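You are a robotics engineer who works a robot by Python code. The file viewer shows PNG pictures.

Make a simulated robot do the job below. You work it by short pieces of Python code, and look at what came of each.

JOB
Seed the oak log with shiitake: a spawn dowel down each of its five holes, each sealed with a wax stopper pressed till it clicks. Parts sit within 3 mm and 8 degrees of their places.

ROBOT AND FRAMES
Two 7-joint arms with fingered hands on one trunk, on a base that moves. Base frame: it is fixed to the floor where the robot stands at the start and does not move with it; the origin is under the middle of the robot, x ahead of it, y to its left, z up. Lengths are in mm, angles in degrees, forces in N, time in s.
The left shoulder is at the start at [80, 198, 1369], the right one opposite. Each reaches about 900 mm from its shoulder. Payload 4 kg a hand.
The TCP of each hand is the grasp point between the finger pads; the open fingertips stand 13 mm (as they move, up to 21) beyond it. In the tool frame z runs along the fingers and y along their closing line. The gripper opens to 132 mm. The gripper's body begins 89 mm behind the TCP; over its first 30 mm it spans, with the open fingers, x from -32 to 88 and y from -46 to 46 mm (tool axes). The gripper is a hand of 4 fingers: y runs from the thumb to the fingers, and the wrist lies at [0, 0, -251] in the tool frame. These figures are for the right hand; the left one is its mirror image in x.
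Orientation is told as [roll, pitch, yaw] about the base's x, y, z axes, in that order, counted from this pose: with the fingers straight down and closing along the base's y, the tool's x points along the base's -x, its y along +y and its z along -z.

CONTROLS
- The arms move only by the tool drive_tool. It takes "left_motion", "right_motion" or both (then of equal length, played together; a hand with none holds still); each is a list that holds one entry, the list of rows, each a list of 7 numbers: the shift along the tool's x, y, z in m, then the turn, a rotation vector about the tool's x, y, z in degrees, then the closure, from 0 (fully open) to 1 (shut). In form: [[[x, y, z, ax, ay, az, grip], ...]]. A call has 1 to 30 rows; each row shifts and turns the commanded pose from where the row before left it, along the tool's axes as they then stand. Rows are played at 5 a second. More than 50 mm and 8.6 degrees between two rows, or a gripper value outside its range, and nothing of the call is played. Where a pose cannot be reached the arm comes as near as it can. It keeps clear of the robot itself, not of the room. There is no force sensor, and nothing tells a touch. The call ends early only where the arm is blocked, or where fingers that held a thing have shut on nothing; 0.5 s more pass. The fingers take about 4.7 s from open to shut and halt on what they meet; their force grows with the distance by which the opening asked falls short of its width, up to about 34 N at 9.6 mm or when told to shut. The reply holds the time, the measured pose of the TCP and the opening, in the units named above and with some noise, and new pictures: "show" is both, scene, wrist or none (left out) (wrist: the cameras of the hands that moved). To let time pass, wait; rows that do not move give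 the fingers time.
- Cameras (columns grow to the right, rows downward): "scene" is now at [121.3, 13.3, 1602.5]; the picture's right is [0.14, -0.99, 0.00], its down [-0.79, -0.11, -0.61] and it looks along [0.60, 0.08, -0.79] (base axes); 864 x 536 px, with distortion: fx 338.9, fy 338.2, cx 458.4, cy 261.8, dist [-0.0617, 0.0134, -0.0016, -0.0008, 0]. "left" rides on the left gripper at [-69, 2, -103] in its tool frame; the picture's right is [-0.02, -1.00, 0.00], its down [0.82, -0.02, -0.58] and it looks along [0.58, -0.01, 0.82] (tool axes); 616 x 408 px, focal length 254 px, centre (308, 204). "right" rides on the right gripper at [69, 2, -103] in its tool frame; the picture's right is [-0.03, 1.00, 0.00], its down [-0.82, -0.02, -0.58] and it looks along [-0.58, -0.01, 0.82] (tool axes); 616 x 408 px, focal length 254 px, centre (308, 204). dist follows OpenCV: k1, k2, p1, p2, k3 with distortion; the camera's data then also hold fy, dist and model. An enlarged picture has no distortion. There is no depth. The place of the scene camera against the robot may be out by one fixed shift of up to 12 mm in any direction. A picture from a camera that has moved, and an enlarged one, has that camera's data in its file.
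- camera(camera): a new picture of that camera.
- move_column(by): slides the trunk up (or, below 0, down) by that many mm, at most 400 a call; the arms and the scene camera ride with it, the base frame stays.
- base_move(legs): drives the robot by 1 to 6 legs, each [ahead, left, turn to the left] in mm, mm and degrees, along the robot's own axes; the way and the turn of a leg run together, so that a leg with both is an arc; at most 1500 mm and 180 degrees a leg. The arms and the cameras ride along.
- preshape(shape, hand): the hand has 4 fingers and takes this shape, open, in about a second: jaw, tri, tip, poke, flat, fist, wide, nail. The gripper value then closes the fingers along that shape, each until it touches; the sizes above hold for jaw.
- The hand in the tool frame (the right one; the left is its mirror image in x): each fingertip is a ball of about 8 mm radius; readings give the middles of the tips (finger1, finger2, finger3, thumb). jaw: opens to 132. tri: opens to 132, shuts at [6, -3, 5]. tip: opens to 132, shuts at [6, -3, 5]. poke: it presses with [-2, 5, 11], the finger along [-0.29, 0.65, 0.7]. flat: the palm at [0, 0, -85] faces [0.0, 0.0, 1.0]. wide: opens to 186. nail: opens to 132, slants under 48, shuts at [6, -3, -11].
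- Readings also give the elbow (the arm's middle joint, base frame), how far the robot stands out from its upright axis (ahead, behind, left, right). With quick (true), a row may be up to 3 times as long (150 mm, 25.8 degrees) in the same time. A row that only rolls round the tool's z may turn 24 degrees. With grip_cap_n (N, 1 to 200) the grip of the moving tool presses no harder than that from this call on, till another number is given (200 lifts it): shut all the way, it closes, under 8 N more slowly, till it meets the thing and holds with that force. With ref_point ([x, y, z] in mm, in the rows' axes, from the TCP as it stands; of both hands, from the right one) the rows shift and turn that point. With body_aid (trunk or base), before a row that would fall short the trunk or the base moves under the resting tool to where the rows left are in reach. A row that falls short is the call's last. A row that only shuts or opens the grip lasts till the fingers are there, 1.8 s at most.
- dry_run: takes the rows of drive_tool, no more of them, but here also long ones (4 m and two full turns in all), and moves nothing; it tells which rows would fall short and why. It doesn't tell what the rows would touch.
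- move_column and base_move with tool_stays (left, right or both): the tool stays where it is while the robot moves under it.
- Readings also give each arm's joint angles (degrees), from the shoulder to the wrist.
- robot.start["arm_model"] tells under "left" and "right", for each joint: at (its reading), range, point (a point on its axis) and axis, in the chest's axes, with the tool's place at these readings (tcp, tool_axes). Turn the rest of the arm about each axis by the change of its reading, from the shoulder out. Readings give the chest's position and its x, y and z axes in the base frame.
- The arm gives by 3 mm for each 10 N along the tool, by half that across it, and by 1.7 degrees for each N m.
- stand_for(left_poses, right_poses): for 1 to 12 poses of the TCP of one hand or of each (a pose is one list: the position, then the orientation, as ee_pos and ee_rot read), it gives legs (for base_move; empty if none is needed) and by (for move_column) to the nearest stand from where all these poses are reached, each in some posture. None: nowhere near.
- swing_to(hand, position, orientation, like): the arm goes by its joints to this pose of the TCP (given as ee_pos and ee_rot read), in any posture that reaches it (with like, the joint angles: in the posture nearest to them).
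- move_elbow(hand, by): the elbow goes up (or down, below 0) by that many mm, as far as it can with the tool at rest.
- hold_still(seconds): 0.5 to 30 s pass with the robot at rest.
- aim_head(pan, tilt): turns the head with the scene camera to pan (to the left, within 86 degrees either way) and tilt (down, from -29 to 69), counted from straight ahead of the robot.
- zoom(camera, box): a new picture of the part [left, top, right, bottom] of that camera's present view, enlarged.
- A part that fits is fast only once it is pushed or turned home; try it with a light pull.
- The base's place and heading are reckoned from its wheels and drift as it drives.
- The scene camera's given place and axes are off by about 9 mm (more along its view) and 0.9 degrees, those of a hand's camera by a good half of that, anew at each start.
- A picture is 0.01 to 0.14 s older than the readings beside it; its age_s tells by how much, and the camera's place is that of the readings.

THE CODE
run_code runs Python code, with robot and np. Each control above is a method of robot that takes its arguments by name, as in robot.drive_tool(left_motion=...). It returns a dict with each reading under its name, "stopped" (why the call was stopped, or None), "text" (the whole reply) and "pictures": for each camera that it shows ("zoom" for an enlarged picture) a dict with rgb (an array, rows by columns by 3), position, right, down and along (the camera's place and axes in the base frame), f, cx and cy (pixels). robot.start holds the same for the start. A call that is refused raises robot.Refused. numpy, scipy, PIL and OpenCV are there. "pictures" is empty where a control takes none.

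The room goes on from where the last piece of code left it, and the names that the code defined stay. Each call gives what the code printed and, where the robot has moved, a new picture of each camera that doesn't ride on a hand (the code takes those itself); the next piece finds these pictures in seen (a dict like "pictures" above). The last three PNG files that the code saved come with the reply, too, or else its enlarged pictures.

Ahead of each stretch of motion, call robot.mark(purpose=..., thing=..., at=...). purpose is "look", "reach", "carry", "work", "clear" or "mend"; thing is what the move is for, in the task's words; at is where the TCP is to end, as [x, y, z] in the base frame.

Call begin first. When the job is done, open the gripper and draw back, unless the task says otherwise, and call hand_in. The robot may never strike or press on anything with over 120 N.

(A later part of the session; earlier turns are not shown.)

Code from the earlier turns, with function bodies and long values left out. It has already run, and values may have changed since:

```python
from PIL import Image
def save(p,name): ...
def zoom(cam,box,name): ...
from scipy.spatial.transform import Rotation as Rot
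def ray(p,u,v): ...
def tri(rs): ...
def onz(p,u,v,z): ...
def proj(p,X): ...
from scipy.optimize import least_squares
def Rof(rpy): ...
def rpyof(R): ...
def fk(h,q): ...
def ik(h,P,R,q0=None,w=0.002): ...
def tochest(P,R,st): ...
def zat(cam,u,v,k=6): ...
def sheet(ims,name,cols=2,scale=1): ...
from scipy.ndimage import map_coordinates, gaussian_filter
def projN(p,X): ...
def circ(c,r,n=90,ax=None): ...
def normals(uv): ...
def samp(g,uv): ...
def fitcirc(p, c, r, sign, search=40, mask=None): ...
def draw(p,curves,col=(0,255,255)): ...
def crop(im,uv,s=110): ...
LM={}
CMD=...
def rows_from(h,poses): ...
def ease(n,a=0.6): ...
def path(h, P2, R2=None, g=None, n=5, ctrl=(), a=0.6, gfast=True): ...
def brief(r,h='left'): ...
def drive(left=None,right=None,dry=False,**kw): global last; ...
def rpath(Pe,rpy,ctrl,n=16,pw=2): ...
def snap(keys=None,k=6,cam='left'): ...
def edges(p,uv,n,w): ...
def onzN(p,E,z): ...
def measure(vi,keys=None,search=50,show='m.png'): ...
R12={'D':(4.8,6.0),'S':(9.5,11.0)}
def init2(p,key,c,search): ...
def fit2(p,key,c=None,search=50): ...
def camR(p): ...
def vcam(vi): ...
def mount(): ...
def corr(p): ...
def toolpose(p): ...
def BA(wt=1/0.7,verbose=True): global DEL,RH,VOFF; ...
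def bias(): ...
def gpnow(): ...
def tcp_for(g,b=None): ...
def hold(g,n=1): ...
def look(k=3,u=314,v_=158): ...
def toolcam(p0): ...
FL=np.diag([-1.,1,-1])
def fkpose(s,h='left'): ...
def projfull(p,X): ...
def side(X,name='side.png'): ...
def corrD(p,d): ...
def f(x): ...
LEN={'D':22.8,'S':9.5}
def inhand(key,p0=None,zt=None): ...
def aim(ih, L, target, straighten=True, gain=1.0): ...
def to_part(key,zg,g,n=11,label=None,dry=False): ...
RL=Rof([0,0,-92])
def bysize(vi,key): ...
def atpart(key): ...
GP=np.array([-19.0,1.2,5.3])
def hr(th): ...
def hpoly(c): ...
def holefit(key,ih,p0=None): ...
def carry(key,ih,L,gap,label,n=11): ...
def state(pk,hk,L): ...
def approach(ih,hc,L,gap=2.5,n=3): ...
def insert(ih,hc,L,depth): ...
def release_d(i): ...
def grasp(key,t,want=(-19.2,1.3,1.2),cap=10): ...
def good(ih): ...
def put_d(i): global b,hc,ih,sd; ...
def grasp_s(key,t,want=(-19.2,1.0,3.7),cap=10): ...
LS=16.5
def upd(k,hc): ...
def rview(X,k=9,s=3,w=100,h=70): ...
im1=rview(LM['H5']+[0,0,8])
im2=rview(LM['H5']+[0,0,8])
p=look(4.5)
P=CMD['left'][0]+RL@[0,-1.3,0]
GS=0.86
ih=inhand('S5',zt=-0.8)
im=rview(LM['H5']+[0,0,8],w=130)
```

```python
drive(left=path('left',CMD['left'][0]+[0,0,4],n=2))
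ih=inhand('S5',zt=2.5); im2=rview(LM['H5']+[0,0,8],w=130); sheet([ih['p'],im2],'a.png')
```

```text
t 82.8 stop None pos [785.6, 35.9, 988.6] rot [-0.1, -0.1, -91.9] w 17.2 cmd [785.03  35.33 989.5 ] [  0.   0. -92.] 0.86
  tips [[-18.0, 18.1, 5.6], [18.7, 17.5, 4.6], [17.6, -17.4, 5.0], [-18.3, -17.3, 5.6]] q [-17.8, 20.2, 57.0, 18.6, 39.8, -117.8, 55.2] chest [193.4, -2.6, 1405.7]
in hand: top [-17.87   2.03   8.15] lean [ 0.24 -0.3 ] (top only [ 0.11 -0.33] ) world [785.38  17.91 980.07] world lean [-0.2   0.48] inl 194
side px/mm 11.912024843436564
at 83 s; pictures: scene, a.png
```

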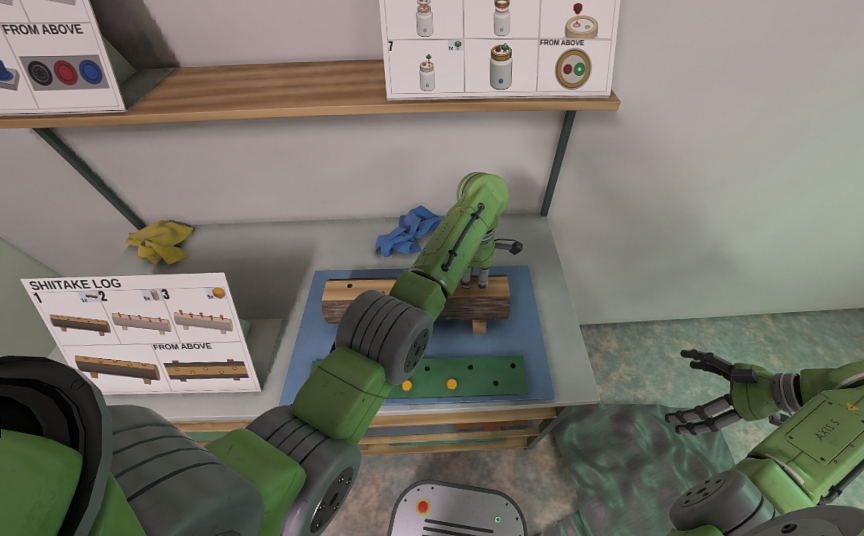

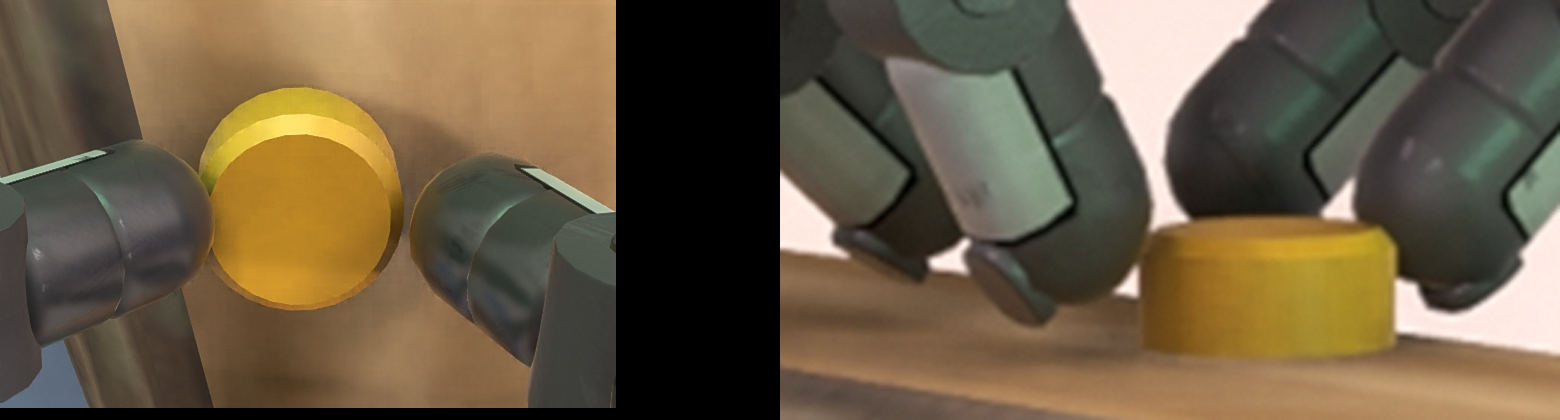

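```python
to_part('S4',885.0,0.76,n=12); t=atpart('S4'); im=rview(LM['S4'],w=130); sheet([look(),im],'a.png')
```

```text
t 85.5 stop None pos [562.7, 77.2, 887.9] rot [-0.2, 0.0, -92.0] w 31.2 cmd [561.76  78.53 890.  ] [  0.   0. -92.] 0.76
  tips [[-17.9, 23.8, 5.0], [17.8, 24.4, 4.7], [17.9, -23.8, 4.9], [-17.8, -22.6, 4.8]] q [-22.6, -44.9, 82.1, 52.1, 35.0, -108.6, 55.0] chest [191.1, -0.7, 1411.5]
view 17 ['S4']
17 S4 [564.15  59.38 884.3 ] r 9.43 10.95 sc 0.90 inl 0.94 
part top in tool (by size) [-18.27   0.7    5.22] gp [564.62  58.7  884.07] bias [ 2.32 -0.8  -0.63]
side px/mm 12.630911242659021
at 86 s; pictures: scene, a.png
```

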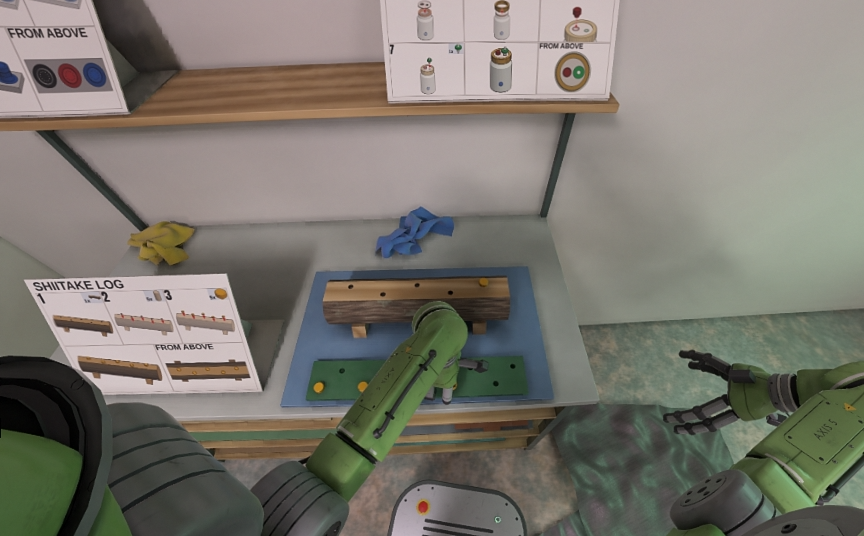

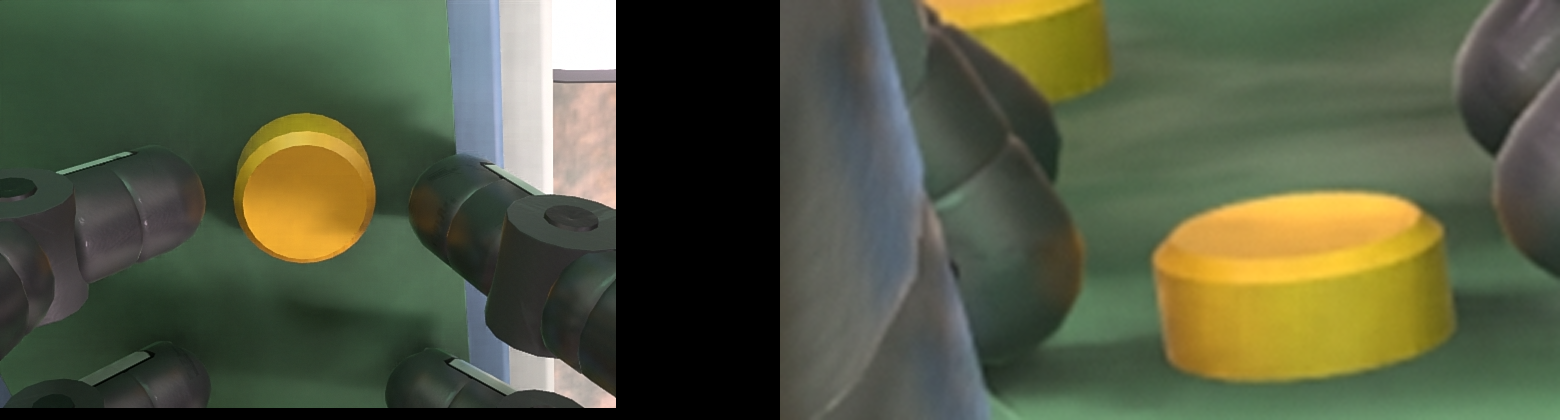

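```python
GS=0.872
def pinch_s(key,t,want=(-18.7,0.7,3.4)):
    d=np.array(t)-want; P,R,g=CMD['left']; e=P+R@d; z0=P[2]; rows=[]
    zc=min(z0,e[2]+1.8)
    if np.hypot(*d[:2])>1 or z0-zc>1: rows.append((np.r_[e[:2],(z0+zc)/2],R,0.79))
    rows+=[(np.r_[e[:2],z],R,GS) for z in [zc,(zc+e[2])/2,e[2]]]
    drive(left=rows,grip_cap_n=6); return inhand(key,zt=-0.8)
ih=pinch_s('S4',t); ims=[ih['p'],rview(LM['S4'],w=102,h=68)]
robot.mark(purpose='carry',thing='wax stopper 4',at=[float(x) for x in LM['H4']+[0,0,10]-RL@GP])
drive(left=path('left',CMD['left'][0]+[0,0,5],n=2))
ih=inhand('S4',zt=-0.5); sheet(ims+[ih['p'],rview(LM['S4'],w=102,h=68)],'a.png')
```

```text
t 87.0 stop None pos [561.6, 79.2, 888.2] rot [-0.1, -0.1, -92.0] w 16.7 cmd [561.78  78.96 888.18] [  0.   0. -92.] 0.872
  tips [[-17.9, 17.8, 5.0], [17.9, 11.2, 2.9], [18.1, -10.8, 3.5], [-18.7, -16.0, 4.2]] q [-22.4, -45.1, 82.1, 52.3, 34.9, -108.4, 54.8] chest [190.9, -0.7, 1411.5]
in hand: top [-18.42   1.11   5.44] lean [ 0.14 -0.12] (top only [-0.06 -0.15] ) world [562.96  61.18 882.87] world lean [-0.04  0.28] inl 186
side px/mm 12.62954367445776
t 87.9 stop None pos [562.5, 78.3, 892.6] rot [-0.1, -0.1, -92.0] w 16.3 cmd [561.78  78.96 893.18] [  0.   0. -92.] 0.872
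  tips [[-17.9, 17.8, 5.0], [17.9, 11.2, 2.9], [18.1, -10.8, 3.5], [-18.7, -16.0, 4.2]] q [-22.3, -45.5, 82.9, 52.5, 35.3, -109.3, 55.1] chest [191.0, -0.7, 1411.4]
in hand: top [-18.45   1.36   5.94] lean [1.13 0.58] (top only [0.7  0.47] ) world [564.28  59.58 887.49] world lean [0.76 1.33] inl 181
side px/mm 12.63046537456374
at 88 s; pictures: scene, a.png
```

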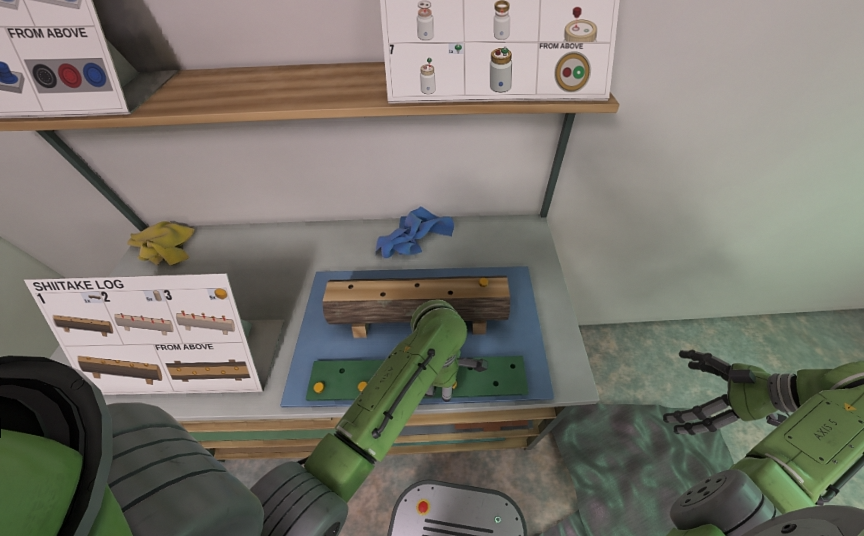

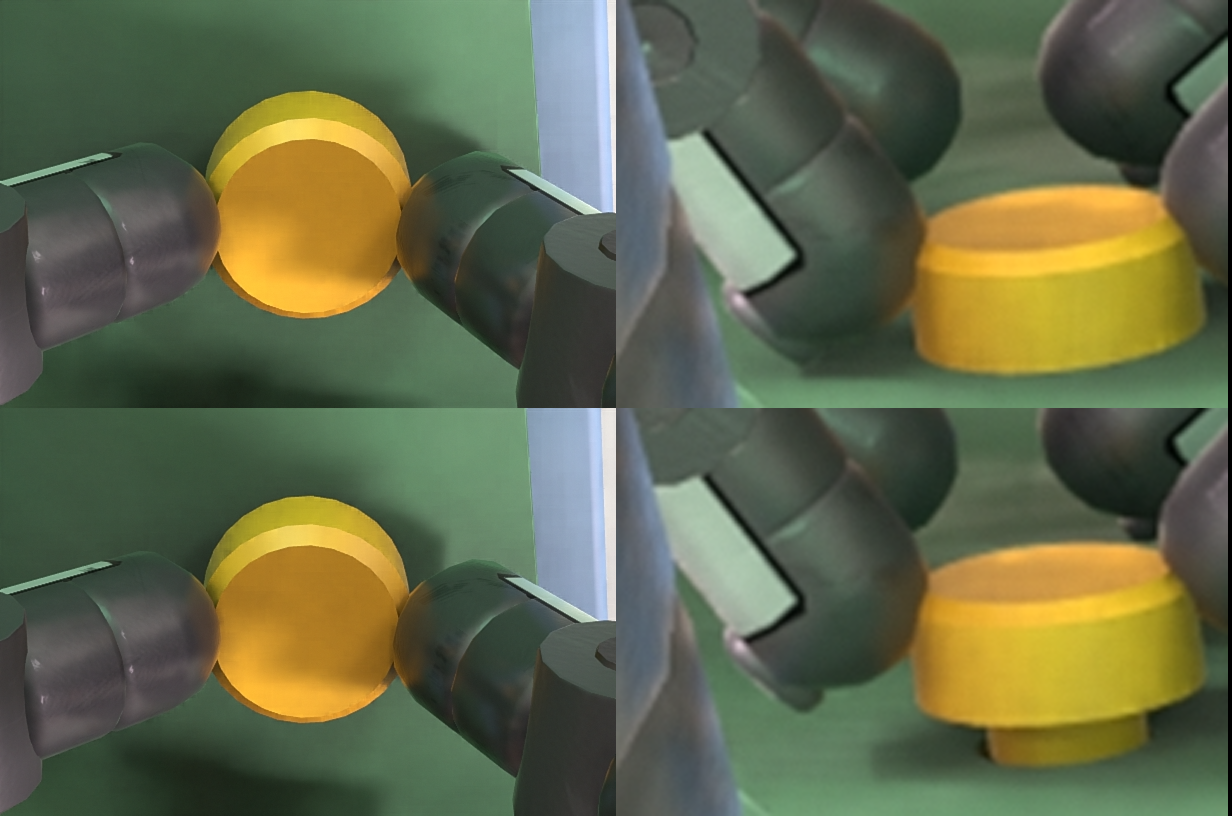

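```python
robot.mark(purpose='mend',thing='wax stopper 4 (deeper pinch)',at=[float(x) for x in CMD['left'][0]-[0,0,7.5]])
drive(left=path('left',CMD['left'][0]+[0,0,-7.7],n=3),grip_cap_n=2.5)
ih=inhand('S4',zt=-1); sheet([ih['p'],rview(LM['S4'],w=102,h=68)],'a.png')
```

```text
t 89.0 stop None pos [562.4, 78.9, 887.5] rot [-0.2, -0.3, -92.1] w 17.3 cmd [561.78  78.96 885.48] [  0.   0. -92.] 0.872
  tips [[-17.9, 17.8, 5.0], [18.2, 15.2, 5.4], [17.7, -14.8, 5.4], [-18.7, -16.0, 4.2]] q [-22.1, -44.9, 81.9, 52.1, 35.0, -108.2, 54.3] chest [190.6, -1.5, 1412.3]
in hand: top [-18.71   1.26   5.01] lean [-0.06 -0.18] (top only [-0.34 -0.22] ) world [562.87  59.85 884.19] world lean [-0.09  0.31] inl 191
side px/mm 12.353780673891468
at 89 s; pictures: scene, a.png
```

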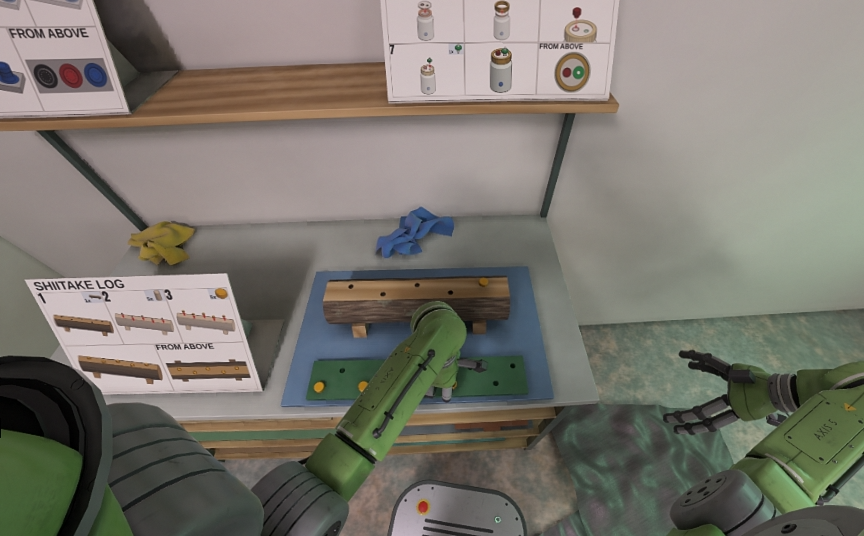

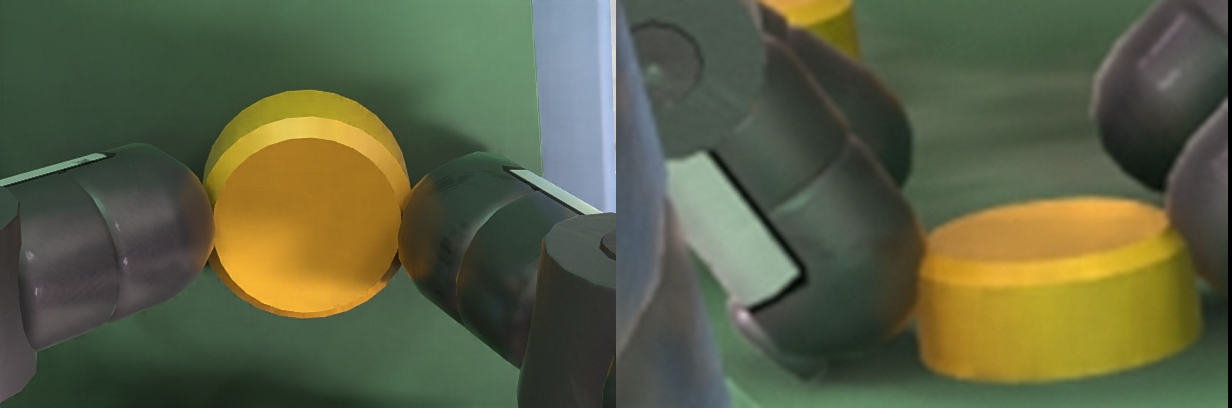

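```python
RS=Rof([0,2.5,-92])
P,R,g=CMD['left']; gp=P+R@GP
drive(left=[(gp-[0,0,0.3]-Rof([0,1.25,-92])@GP,Rof([0,1.25,-92]),GS),(gp-[0,0,0.8]-RS@GP,RS,GS)])
ih=inhand('S4',zt=-1); ims=[ih['p'],rview(LM['S4'],w=102,h=68)]
robot.mark(purpose='carry',thing='wax stopper 4',at=[float(x) for x in LM['H4']+[0,0,10]-RL@GP])
drive(left=path('left',CMD['left'][0]+[0,0,7],n=2))
ih=inhand('S4',zt=-0.5); sheet(ims+[ih['p'],rview(LM['S4'],w=102,h=68)],'a.png')
```

```text
t 89.7 stop None pos [562.6, 78.7, 888.6] rot [-0.1, 1.9, -92.1] w 16.5 cmd [561.77  78.71 885.5 ] [  0.    2.5 -92. ] 0.872
  tips [[-17.9, 17.8, 5.0], [18.2, 15.2, 5.4], [17.7, -14.8, 5.4], [-18.7, -16.0, 4.2]] q [-23.8, -44.2, 82.2, 51.2, 33.5, -109.3, 56.5] chest [190.7, -1.6, 1412.2]
in hand: top [-18.45   1.15   5.11] lean [ 1.92 -0.08] (top only [ 1.79 -0.07] ) world [564.48  60.32 883.03] world lean [-0.05  0.09] inl 187
side px/mm 12.35275450789128
t 90.3 stop None pos [562.0, 79.2, 892.2] rot [-0.1, 2.1, -92.2] w 16.5 cmd [561.77  78.71 892.5 ] [  0.    2.5 -92. ] 0.872
  tips [[-18.2, 19.2, 6.1], [18.8, 15.8, 4.7], [18.0, -15.7, 5.2], [-17.5, -15.6, 6.4]] q [-23.9, -44.9, 82.9, 51.5, 33.6, -110.1, 57.0] chest [191.5, -2.0, 1411.6]
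in hand: top [-21.97   1.76   1.97] lean [2.66 1.11] (top only [3.11 1.45] ) world [563.07  58.03 888.73] world lean [1.3  0.48] inl 64
side px/mm 12.646571258520554
at 90 s; pictures: scene, a.png
```

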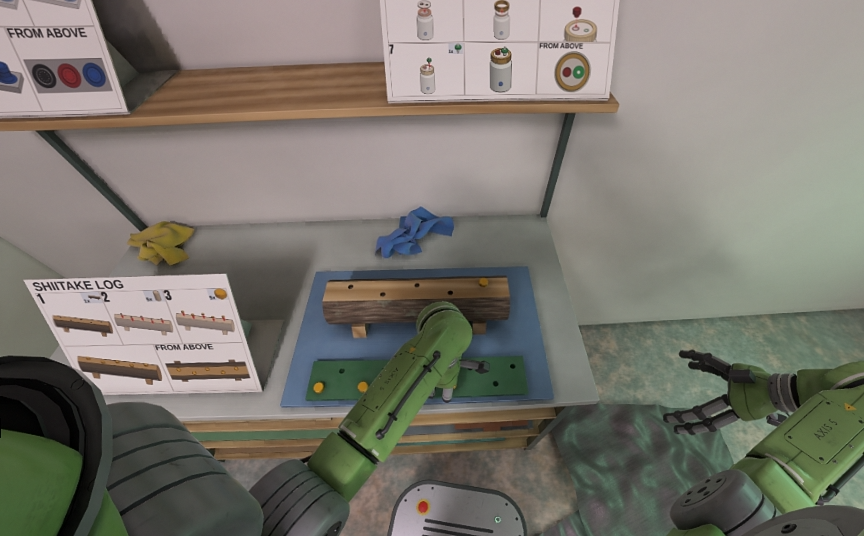

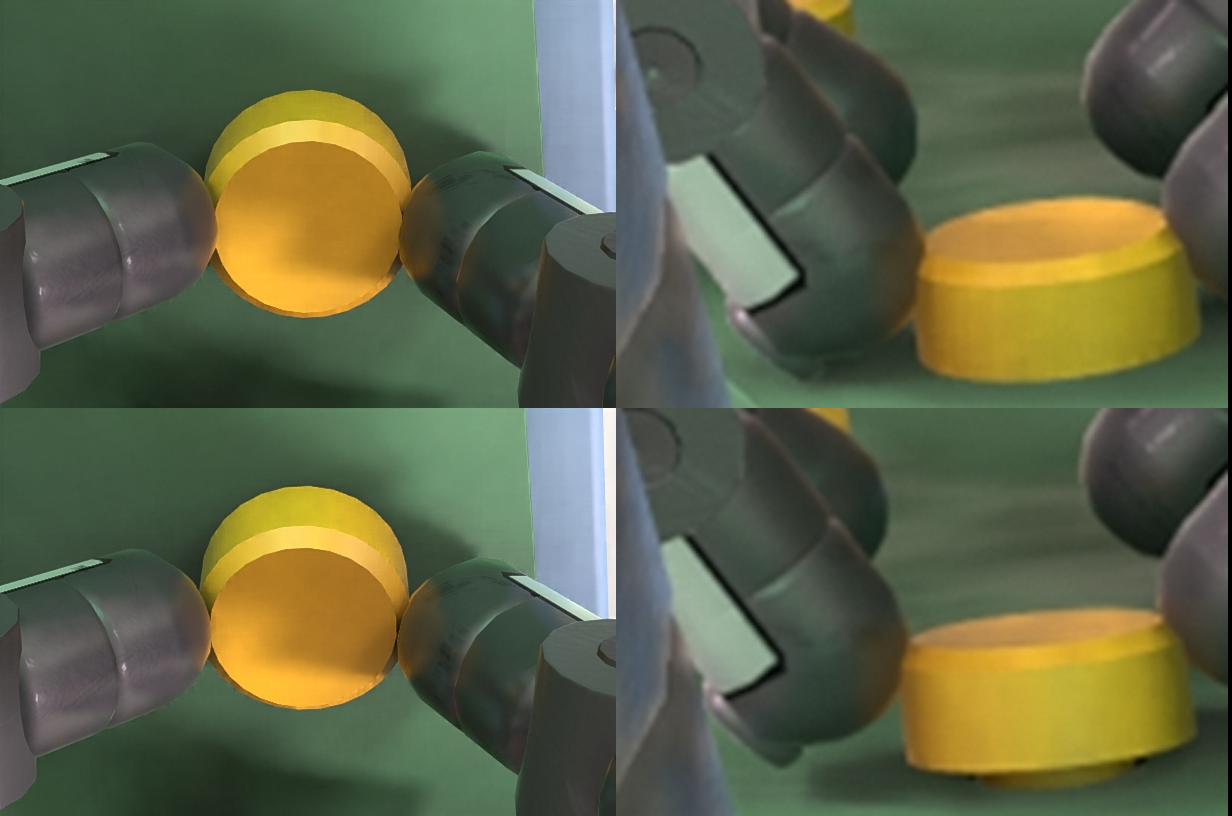

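```python
def inhand(key,p0=None,zt=None,leans=(0,)):
    t=key[0]
    if p0 is None: p0=zat('left',312,152,6 if t=='D' else 4.5)
    p=toolcam(p0); P,R=toolpose(p0); r1,r2=R12[t]
    c=FL@(GP+[0,0,(-5 if t=='D' else -0.5) if zt is None else zt])
    g=gaussian_filter(p['rgb'].astype(np.float32)@np.array([.3,.5,.2],np.float32),1.0); gy,gx=np.gradient(g)
    def model(x,n=120):
        ax=np.array([x[3],x[4],1.]); ax/=np.linalg.norm(ax)
        return [projN(p,circ(x[:3]-ax*d,r_,n,ax)) for d,r_ in [(0,r1),(r2-r1,r2),(LEN[t],r2)]]
    sh=np.stack(np.meshgrid(np.arange(-45,46,1.5),np.arange(-60,61,1.5)),-1).reshape(-1,1,2); best=(-1,); uc=projN(p,c)[0]
    for ln in leans:
        U=model(np.r_[c,-np.radians(ln),0],48); N=[normals(u) for u in U]; s1=np.abs(N[1][:,1])>0.7; s2=N[2][:,1]<-0.5
        uv=np.r_[U[0],U[1][s1],U[2][s2]]; n=np.r_[N[0],N[1][s1],N[2][s2]]
        for s in [0.97,0.985,1,1.015]:
            q=uc+(uv-uc)*s+sh; a,b=samp(gx,q),samp(gy,q)
            d=np.abs(a*n[:,0]+b*n[:,1])-1.5*np.abs(a*n[:,1]-b*n[:,0]); sc=np.tanh(np.maximum(d,0)/2.5).mean(1); i=sc.argmax()
            if sc[i]>best[0]: best=(sc[i],s,sh[i,0],ln)
    u0=uc+best[2]; c=onz(p,*u0,c[2]); c=p['position']+(c-p['position'])/best[1]
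    x=np.r_[c,-np.radians(best[3]),0]
    for it,w in enumerate([5,3.5,2.5,2.5]):
        U=model(x); N=[normals(u) for u in U]; sep=((U[1]-U[0])*N[0]).sum(1)
        E,O=zip(*[edges(p,u,n,w) for u,n in zip(U,N)])
        O=[O[0]&(sep>7),O[1]&(np.abs(N[1][:,1])>0.65),O[2]&(N[2][:,1]<-0.45)]
        def f(x): return np.concatenate([((a-e)*n).sum(1)[o] for a,e,n,o in zip(model(x),E,N,O)])
        s=least_squares(f,x,loss='cauchy',f_scale=0.6); x=s.x
    ax=np.array([x[3],x[4],1.]); ax/=np.linalg.norm(ax); top=FL@x[:3]; axt=FL@ax
    print('in hand: top',top,'lean',np.degrees(axt[:2]),'world',P+R@top,'world lean',np.degrees((R@axt)[:2]),'inl',int(np.sum(np.abs(s.fun)<1)))
    return dict(top=top,ax=axt,w=P+R@top,axw=R@axt,p=p0,im=draw(p0,[a[::6] for a in model(x)]),inl=int(np.sum(np.abs(s.fun)<1)))
LN=(-6,-3,0,3,6,9,12)
ih=inhand('S4',p0=ih['p'],leans=LN); save(ih['im'],'a.png'); sd=side(LM['S4'])
```

```text
in hand: top [-18.62   1.62   6.49] lean [9.19 0.88] world [563.05  61.55 884.34] world lean [1.32 7.03] inl 182
Traceback (most recent call last):
  File "code62", line 30, in <module>
    ih=inhand('S4',p0=ih['p'],leans=LN); save(ih['im'],'a.png'); sd=side(LM['S4'])
                                         ~~~~^^^^^^^^^^^^^^^^^^
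  File "code1", line 4, in save
    def save(p,name): Image.fromarray(p['rgb']).save(name)
                                      ~^^^^^^^
IndexError: only integers, slices (`:`), ellipsis (`...`), numpy.newaxis (`None`) and integer or boolean arrays are valid indices
at 90 s; pictures: none, as the robot has not moved
```

```python
def save(p,name): Image.fromarray(p['rgb'] if isinstance(p,dict) else p).save(name)
piv=ih['w']-13*ih['axw']
e,Rn=aim(ih,13,piv+[0,0,2.5]); drive(left=path('left',e,Rn,n=3,a=0.4))
ih=inhand('S4',zt=0.8,leans=LN); sheet([ih['im'],rview(LM['S4'],w=102,h=68)],'a.png')
```

```text
bottom now [562.75  59.95 871.44] target [562.75  59.95 873.94] bias [ 0.25  1.13 -0.85]
t 91.4 stop None pos [560.1, 76.4, 896.4] rot [1.2, 9.6, -92.0] w 15.5 cmd [561.28  76.09 897.26] [  1.08   9.57 -91.89] 0.872
  tips [[-17.7, 16.8, 5.2], [18.1, 15.1, 5.0], [18.4, -15.2, 5.2], [-17.5, -15.6, 6.4]] q [-30.2, -42.9, 83.6, 48.7, 28.2, -113.5, 64.9] chest [191.3, -2.0, 1411.8]
in hand: top [-19.6    0.98   9.17] lean [-0.87 -0.63] world [561.51  59.41 885.21] world lean [ -2.21 -10.45] inl 73
side px/mm 12.461617645764962
at 91 s; pictures: scene, a.png
```

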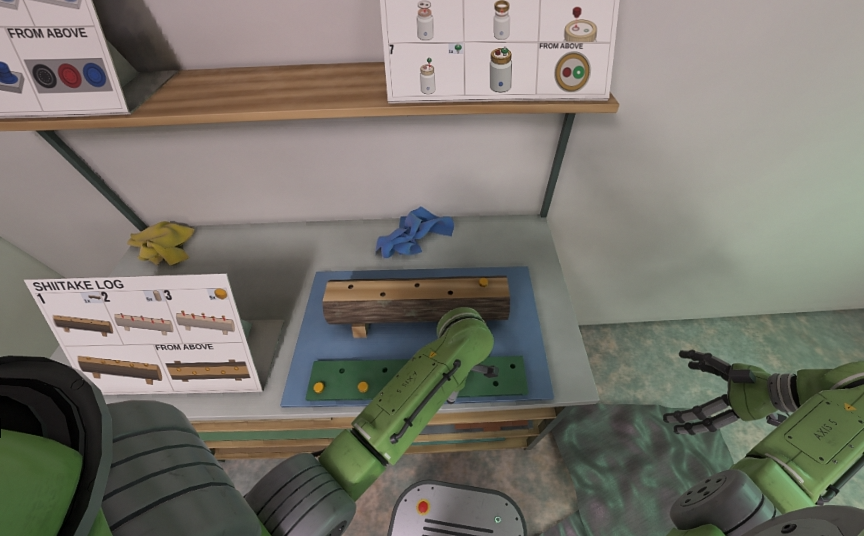

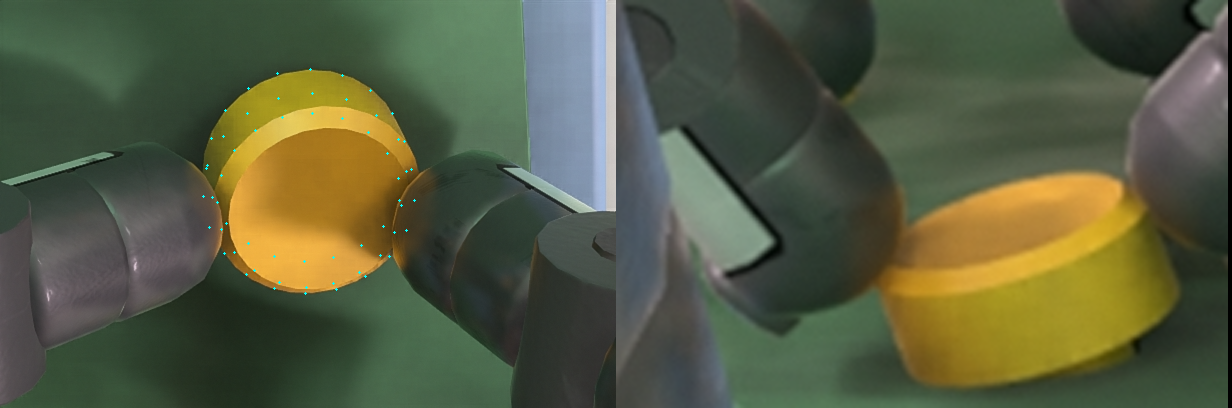

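```python
P,R,g=CMD['left']; gp=P+R@GP
robot.mark(purpose='mend',thing='wax stopper 4 (new grip)',at=[562.,78.,905.])
e=np.array([563.2,59.8,899.])-RL@GP
first=[(P+[1,0,-1.5],R,0.76),(P+[1,0,-1.5],R,0.76),(P+[1,0,0],R,0.76)]
CMD['left'][0]=first[-1][0]; pp=path('left',e,RL,g=0.76,n=3,a=0.4); CMD['left'][0]=P
drive(left=first+pp,grip_cap_n=200)
t=atpart('S4')
last=robot.preshape(shape='nail',hand='left'); brief(last); CMD['left'][2]=1-last['left_gripper_width']/132
sheet([robot.camera(camera='left')['pictures']['left'],rview(LM['S4'],w=102,h=68)],'a.png')
```

```text
t 93.0 stop None pos [563.4, 79.3, 904.4] rot [0.0, 0.0, -92.1] w 31.5 cmd [562.66  78.83 904.3 ] [  0.   0. -92.] 0.76
  tips [[-18.3, 24.8, 4.2], [17.7, 23.2, 4.5], [17.8, -24.6, 4.9], [-17.9, -24.3, 4.4]] q [-22.4, -46.6, 84.9, 52.7, 35.8, -110.8, 55.9] chest [191.1, -1.6, 1411.8]
view 18 ['S4']
18 S4 [562.93  59.59 884.3 ] r 9.37 10.89 sc 0.82 inl 0.96 
part top in tool (by size) [-19.87   0.29  19.85] gp [563.85  60.81 897.91] bias [ 0.65  1.01 -1.09]
t 93.9 stop None pos [563.4, 79.2, 904.3] rot [0.0, 0.1, -92.1] w 122.5 cmd [562.66  78.83 904.3 ] [  0.   0. -92.] 0.76
  tips [[-18.3, 74.0, 5.6], [18.2, 72.5, 5.5], [17.3, -73.0, 4.7], [-18.3, -73.3, 5.4]] q [-22.5, -46.6, 84.8, 52.7, 35.8, -110.9, 56.0] chest [191.2, -1.8, 1411.8]
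side px/mm 12.463876647330478
at 94 s; pictures: scene, a.png
```

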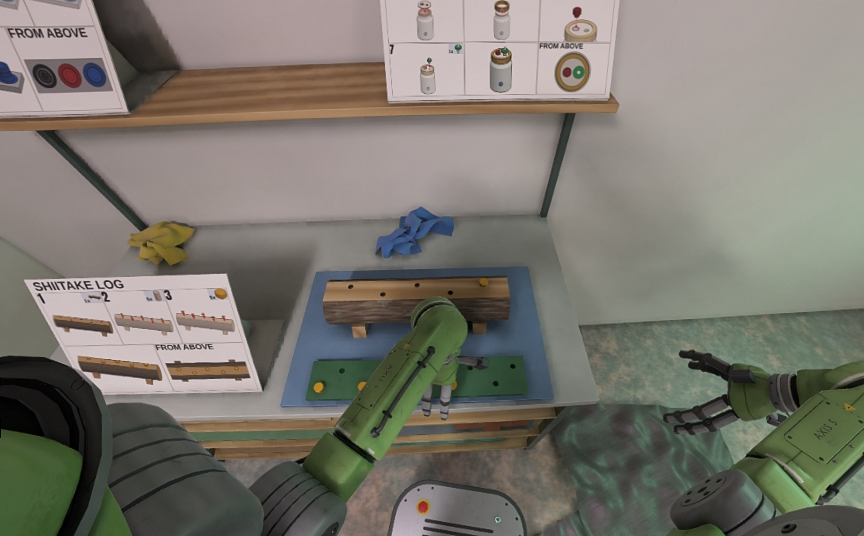

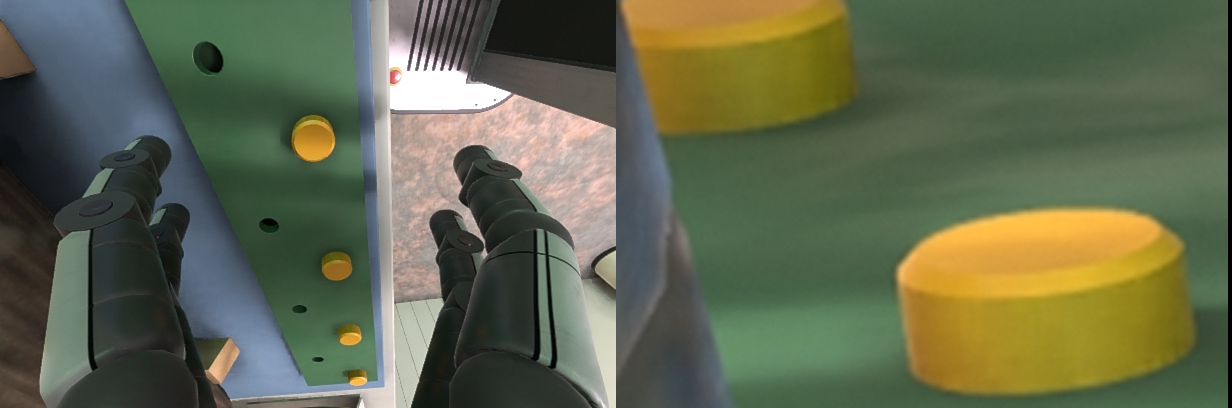

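```python
robot.mark(purpose='reach',thing='wax stopper 4',at=[562.,78.,875.])
drive(left=hold(0.755)+path('left',CMD['left'][0]+[-0.3,-0.6,-11],g=0.755,n=9,a=0.5))
t=atpart('S4'); sd=side(LM['S4']+[0,0,15]); sheet([robot.camera(camera='left')['pictures']['left'],look(2.5)],'a.png')
```

```text
t 98.0 stop None pos [563.0, 78.9, 893.6] rot [0.0, 0.1, -92.1] w 32.0 cmd [562.36  78.23 893.3 ] [  0.   0. -92.] 0.755
  tips [[-18.8, 23.1, -11.9], [17.5, 24.0, -11.1], [18.0, -23.5, -11.3], [-18.0, -24.7, -11.2]] q [-22.6, -45.7, 83.2, 52.1, 34.8, -108.9, 55.2] chest [191.1, -1.8, 1411.8]
view 19 ['S4']
19 S4 [562.31  60.47 884.3 ] r 9.45 10.98 sc 0.86 inl 0.94 
part top in tool (by size) [-19.53   1.2    8.68] gp [562.33  60.92 887.81] bias [-0.57  1.72 -0.19]
at 98 s; pictures: scene, side.png, a.png
```

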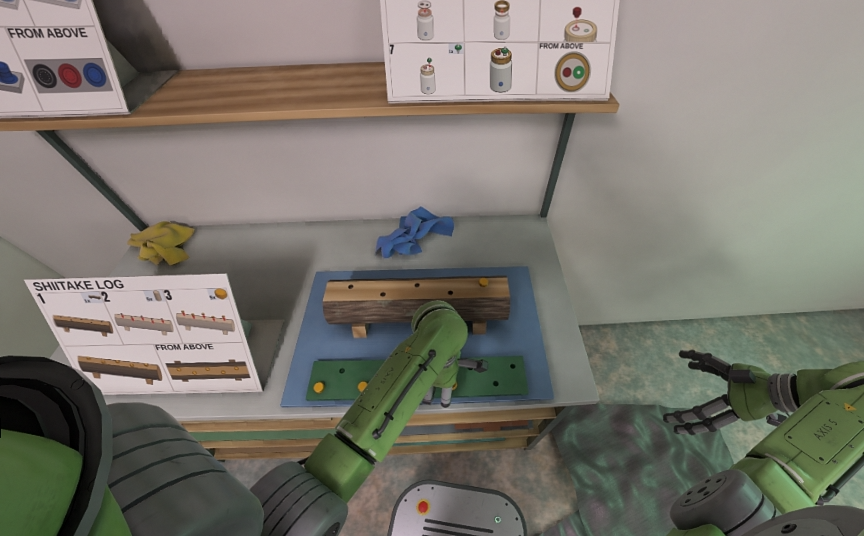

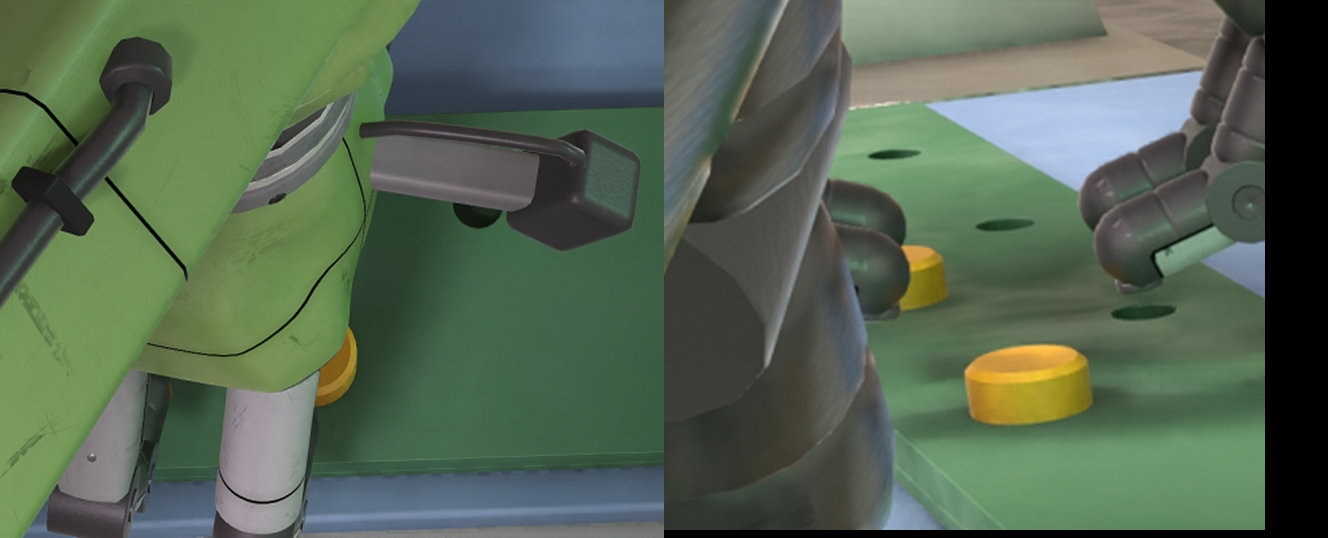

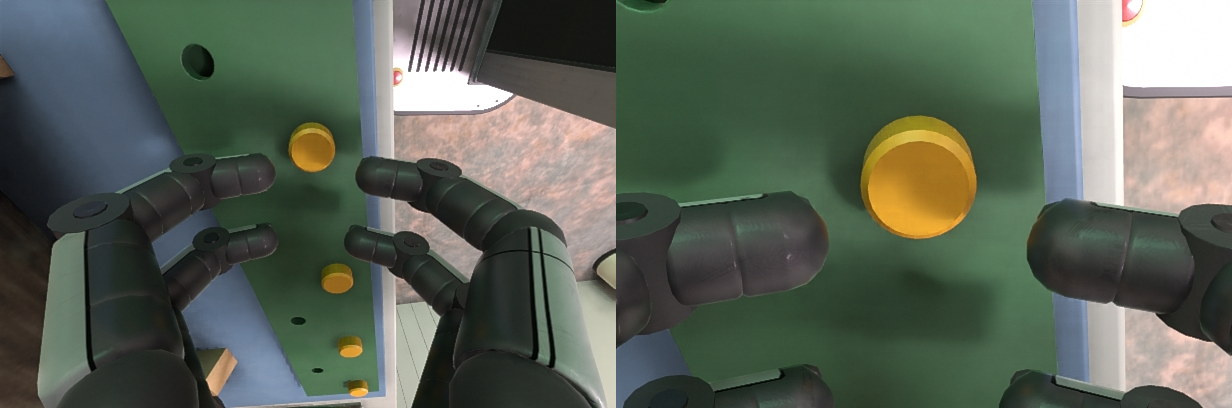

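```python
GP=np.array([-18.8,0.3,-11.5]); RS=Rof([0,1.5,-92])
P,R,g=CMD['left']; top=P+R@t; e=top-RS@np.array([-18.8,0.4,-13.7])
drive(left=path('left',e,RS,g=0.785,n=4,a=0.6))
t=atpart('S4'); ims=[look(3.6,312,175),rview(LM['S4'],w=102,h=68)]; sheet(ims,'a.png')
```

```text
t 99.1 stop None pos [563.4, 77.3, 870.9] rot [0.0, 1.4, -92.0] w 27.7 cmd [563.15  77.83 871.42] [  0.    1.5 -92. ] 0.785
  tips [[-18.8, 22.8, -11.6], [17.7, 22.6, -11.2], [17.6, -22.6, -11.3], [-17.6, -22.1, -11.0]] q [-23.5, -42.7, 79.7, 50.0, 32.1, -105.7, 54.6] chest [191.2, -1.8, 1411.8]
view 20 ['S4']
20 S4 [563.09  58.14 884.3 ] r 9.34 10.85 sc 0.93 inl 0.91 
part top in tool (by size) [-18.36  -0.31 -12.74] gp [563.66  58.25 882.13] bias [ 0.88 -0.49 -0.29]
side px/mm 12.462765549378801
at 99 s; pictures: scene, a.png
```

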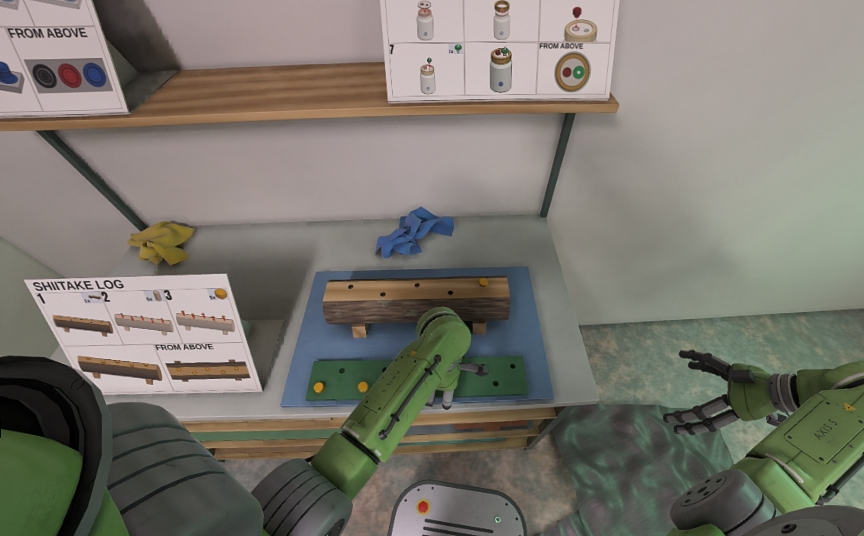

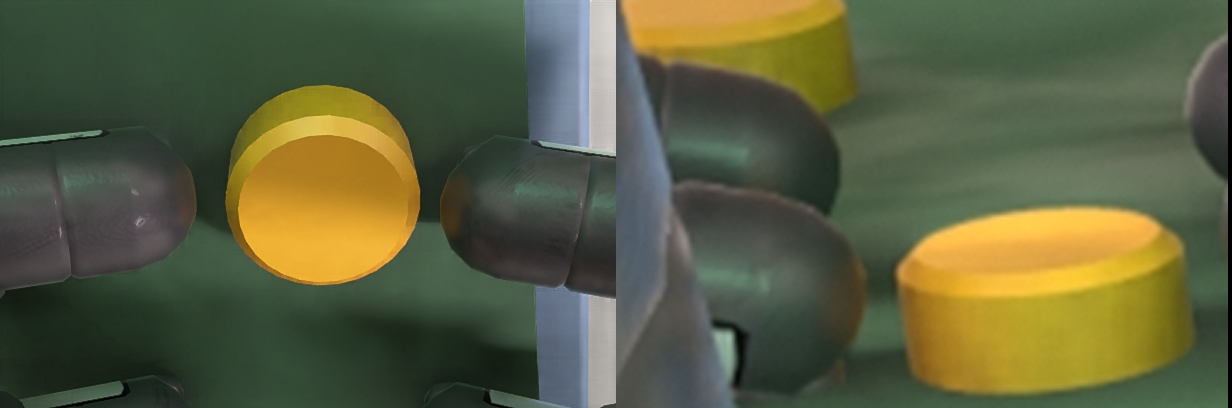

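```python
e=CMD['left'][0]+[-0.4,0,-0.7]
drive(left=[(e,RS,1.0),(e,RS,1.0)],grip_cap_n=5)
def ihs(key,zt=-1): return inhand(key,p0=zat('left',312,170,3.8),zt=zt,leans=LN)
ih=ihs('S4'); ims=[ih['p'],rview(LM['S4'],w=102,h=68)]
robot.mark(purpose='carry',thing='wax stopper 4',at=[float(x) for x in LM['H4']+[0,0,10]-RL@GP])
drive(left=path('left',CMD['left'][0]+[0,0,5.5],n=2))
ih=ihs('S4'); sheet(ims+[ih['p'],rview(LM['S4'],w=102,h=68)],'a.png')
```

```text
t 101.1 stop None pos [563.3, 79.4, 870.2] rot [0.1, 1.4, -92.0] w 9.6 cmd [562.75  77.83 870.72] [ -0.    1.5 -92. ] 1.0
  tips [[-18.0, 17.5, -12.6], [18.4, 4.5, -11.3], [18.2, -6.6, -10.9], [-17.6, -15.8, -12.1]] q [-23.5, -42.8, 79.6, 50.1, 32.1, -105.6, 54.5] chest [191.1, -1.8, 1411.8]
in hand: top [-18.52   0.78 -13.29] lean [1.72 0.05] world [563.67  58.91 883.39] world lean [0.07 0.45] inl 178
side px/mm 12.46309796692346
t 101.8 stop None pos [563.2, 79.5, 876.3] rot [0.1, 1.4, -92.0] w 9.2 cmd [562.75  77.83 876.22] [  0.    1.5 -92. ] 1.0
  tips [[-18.2, 17.1, -11.4], [18.4, 4.5, -11.3], [18.2, -6.6, -10.9], [-18.4, -15.7, -11.6]] q [-23.5, -43.7, 80.7, 50.6, 32.5, -106.6, 55.0] chest [191.2, -1.8, 1411.8]
in hand: top [-18.54   0.7  -13.03] lean [ 1.74 -0.13] world [562.99  60.08 889.54] world lean [-0.1   0.35] inl 184
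side px/mm 12.463118529415809
at 102 s; pictures: scene, a.png
```

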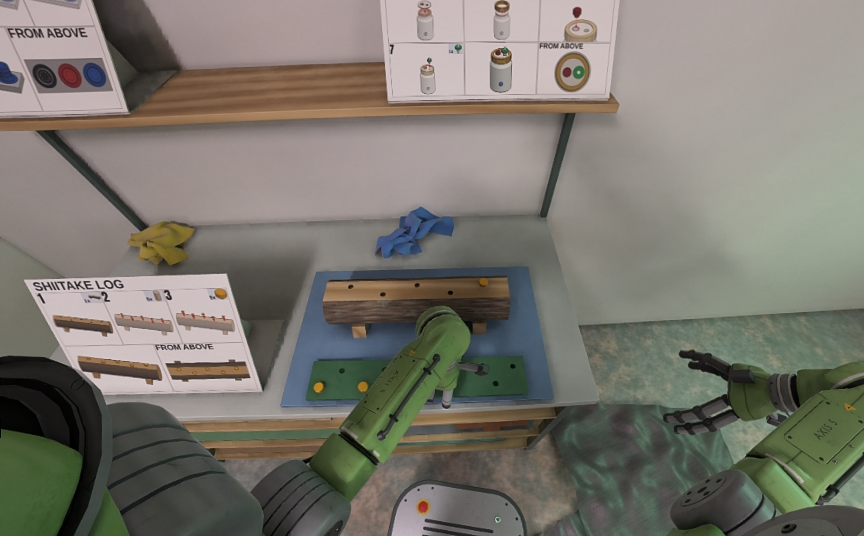

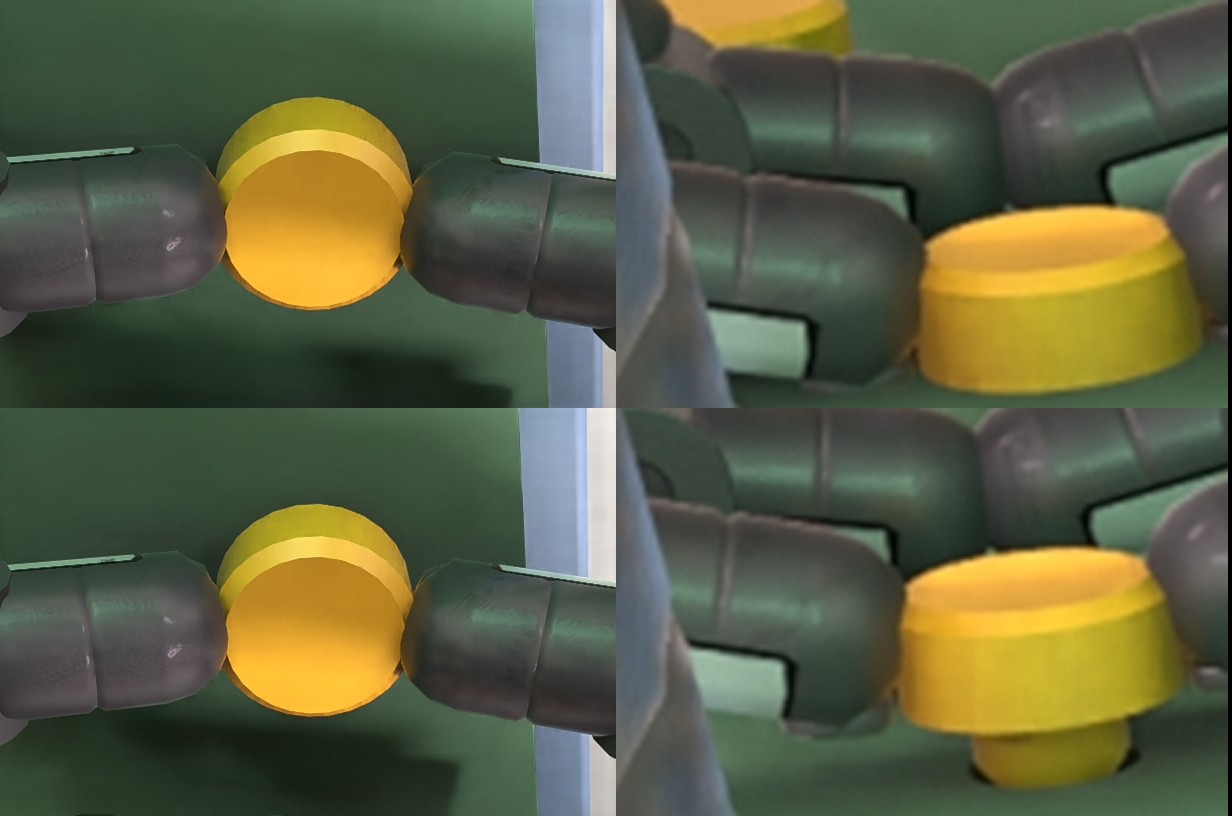

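```python
def carry_s(key,ih,label,lift=(7,),gap=14,n=11):
    P,Rs,g=CMD['left']; b=ih['top']-LS*ih['ax']; Rn=Rot.from_rotvec(np.cross(Rs@ih['ax'],[0,0,1.])).as_matrix()@Rs
    e=LM[key]+[0,0.8,gap]-Rn@b
    robot.mark(purpose='carry',thing=label,at=[float(x) for x in e-[0,0,gap+6]])
    first=[(P+[0,0,l],Rs,g) for l in lift]; CMD['left'][0]=first[-1][0]
    pp=path('left',e,Rn,n=n,ctrl=[np.r_[P[:2],958],np.r_[P[:2]*0.85+e[:2]*0.15,1032],np.r_[e[:2],e[2]+32]],a=0.6); CMD['left'][0]=P
    return first+pp
def state_s(pk,hk):
    ih=ihs(pk); hc=holefit(hk,ih); b=ih['w']-LS*ih['axw']
    if hc is not None: print('  bottom - hole',b-hc)
    return ih,hc,b
drive(left=carry_s('H4',ih,'wax stopper 4')); ih,hc,b=state_s('S4','H4'); sheet([ih['im'],ih['him'],rview(LM['H4']+[0,0,14],w=150,h=100,s=2)],'a.png')
```

```text
t 104.7 stop None pos [747.2, 112.2, 987.5] rot [-0.2, 1.8, -91.9] w 9.2 cmd [747.9  111.84 988.89] [ -0.13   1.74 -92.  ] 1.0
  tips [[-18.2, 17.1, -11.4], [18.4, 4.5, -11.3], [18.2, -6.6, -10.9], [-18.4, -15.7, -11.6]] q [-11.4, 3.1, 65.9, 32.2, 43.3, -127.0, 53.7] chest [193.0, -1.8, 1410.2]
in hand: top [-18.03   0.64 -11.72] lean [ 2.47 -0.3 ] world [747.28  95.16 999.53] world lean [-0.04  0.69] inl 150
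hole seen at [747.49  92.4  971.55] inl 90 of 160
  bottom - hole [-0.21  2.56 11.47]
side px/mm 7.508268993453306
at 105 s; pictures: scene, a.png
```

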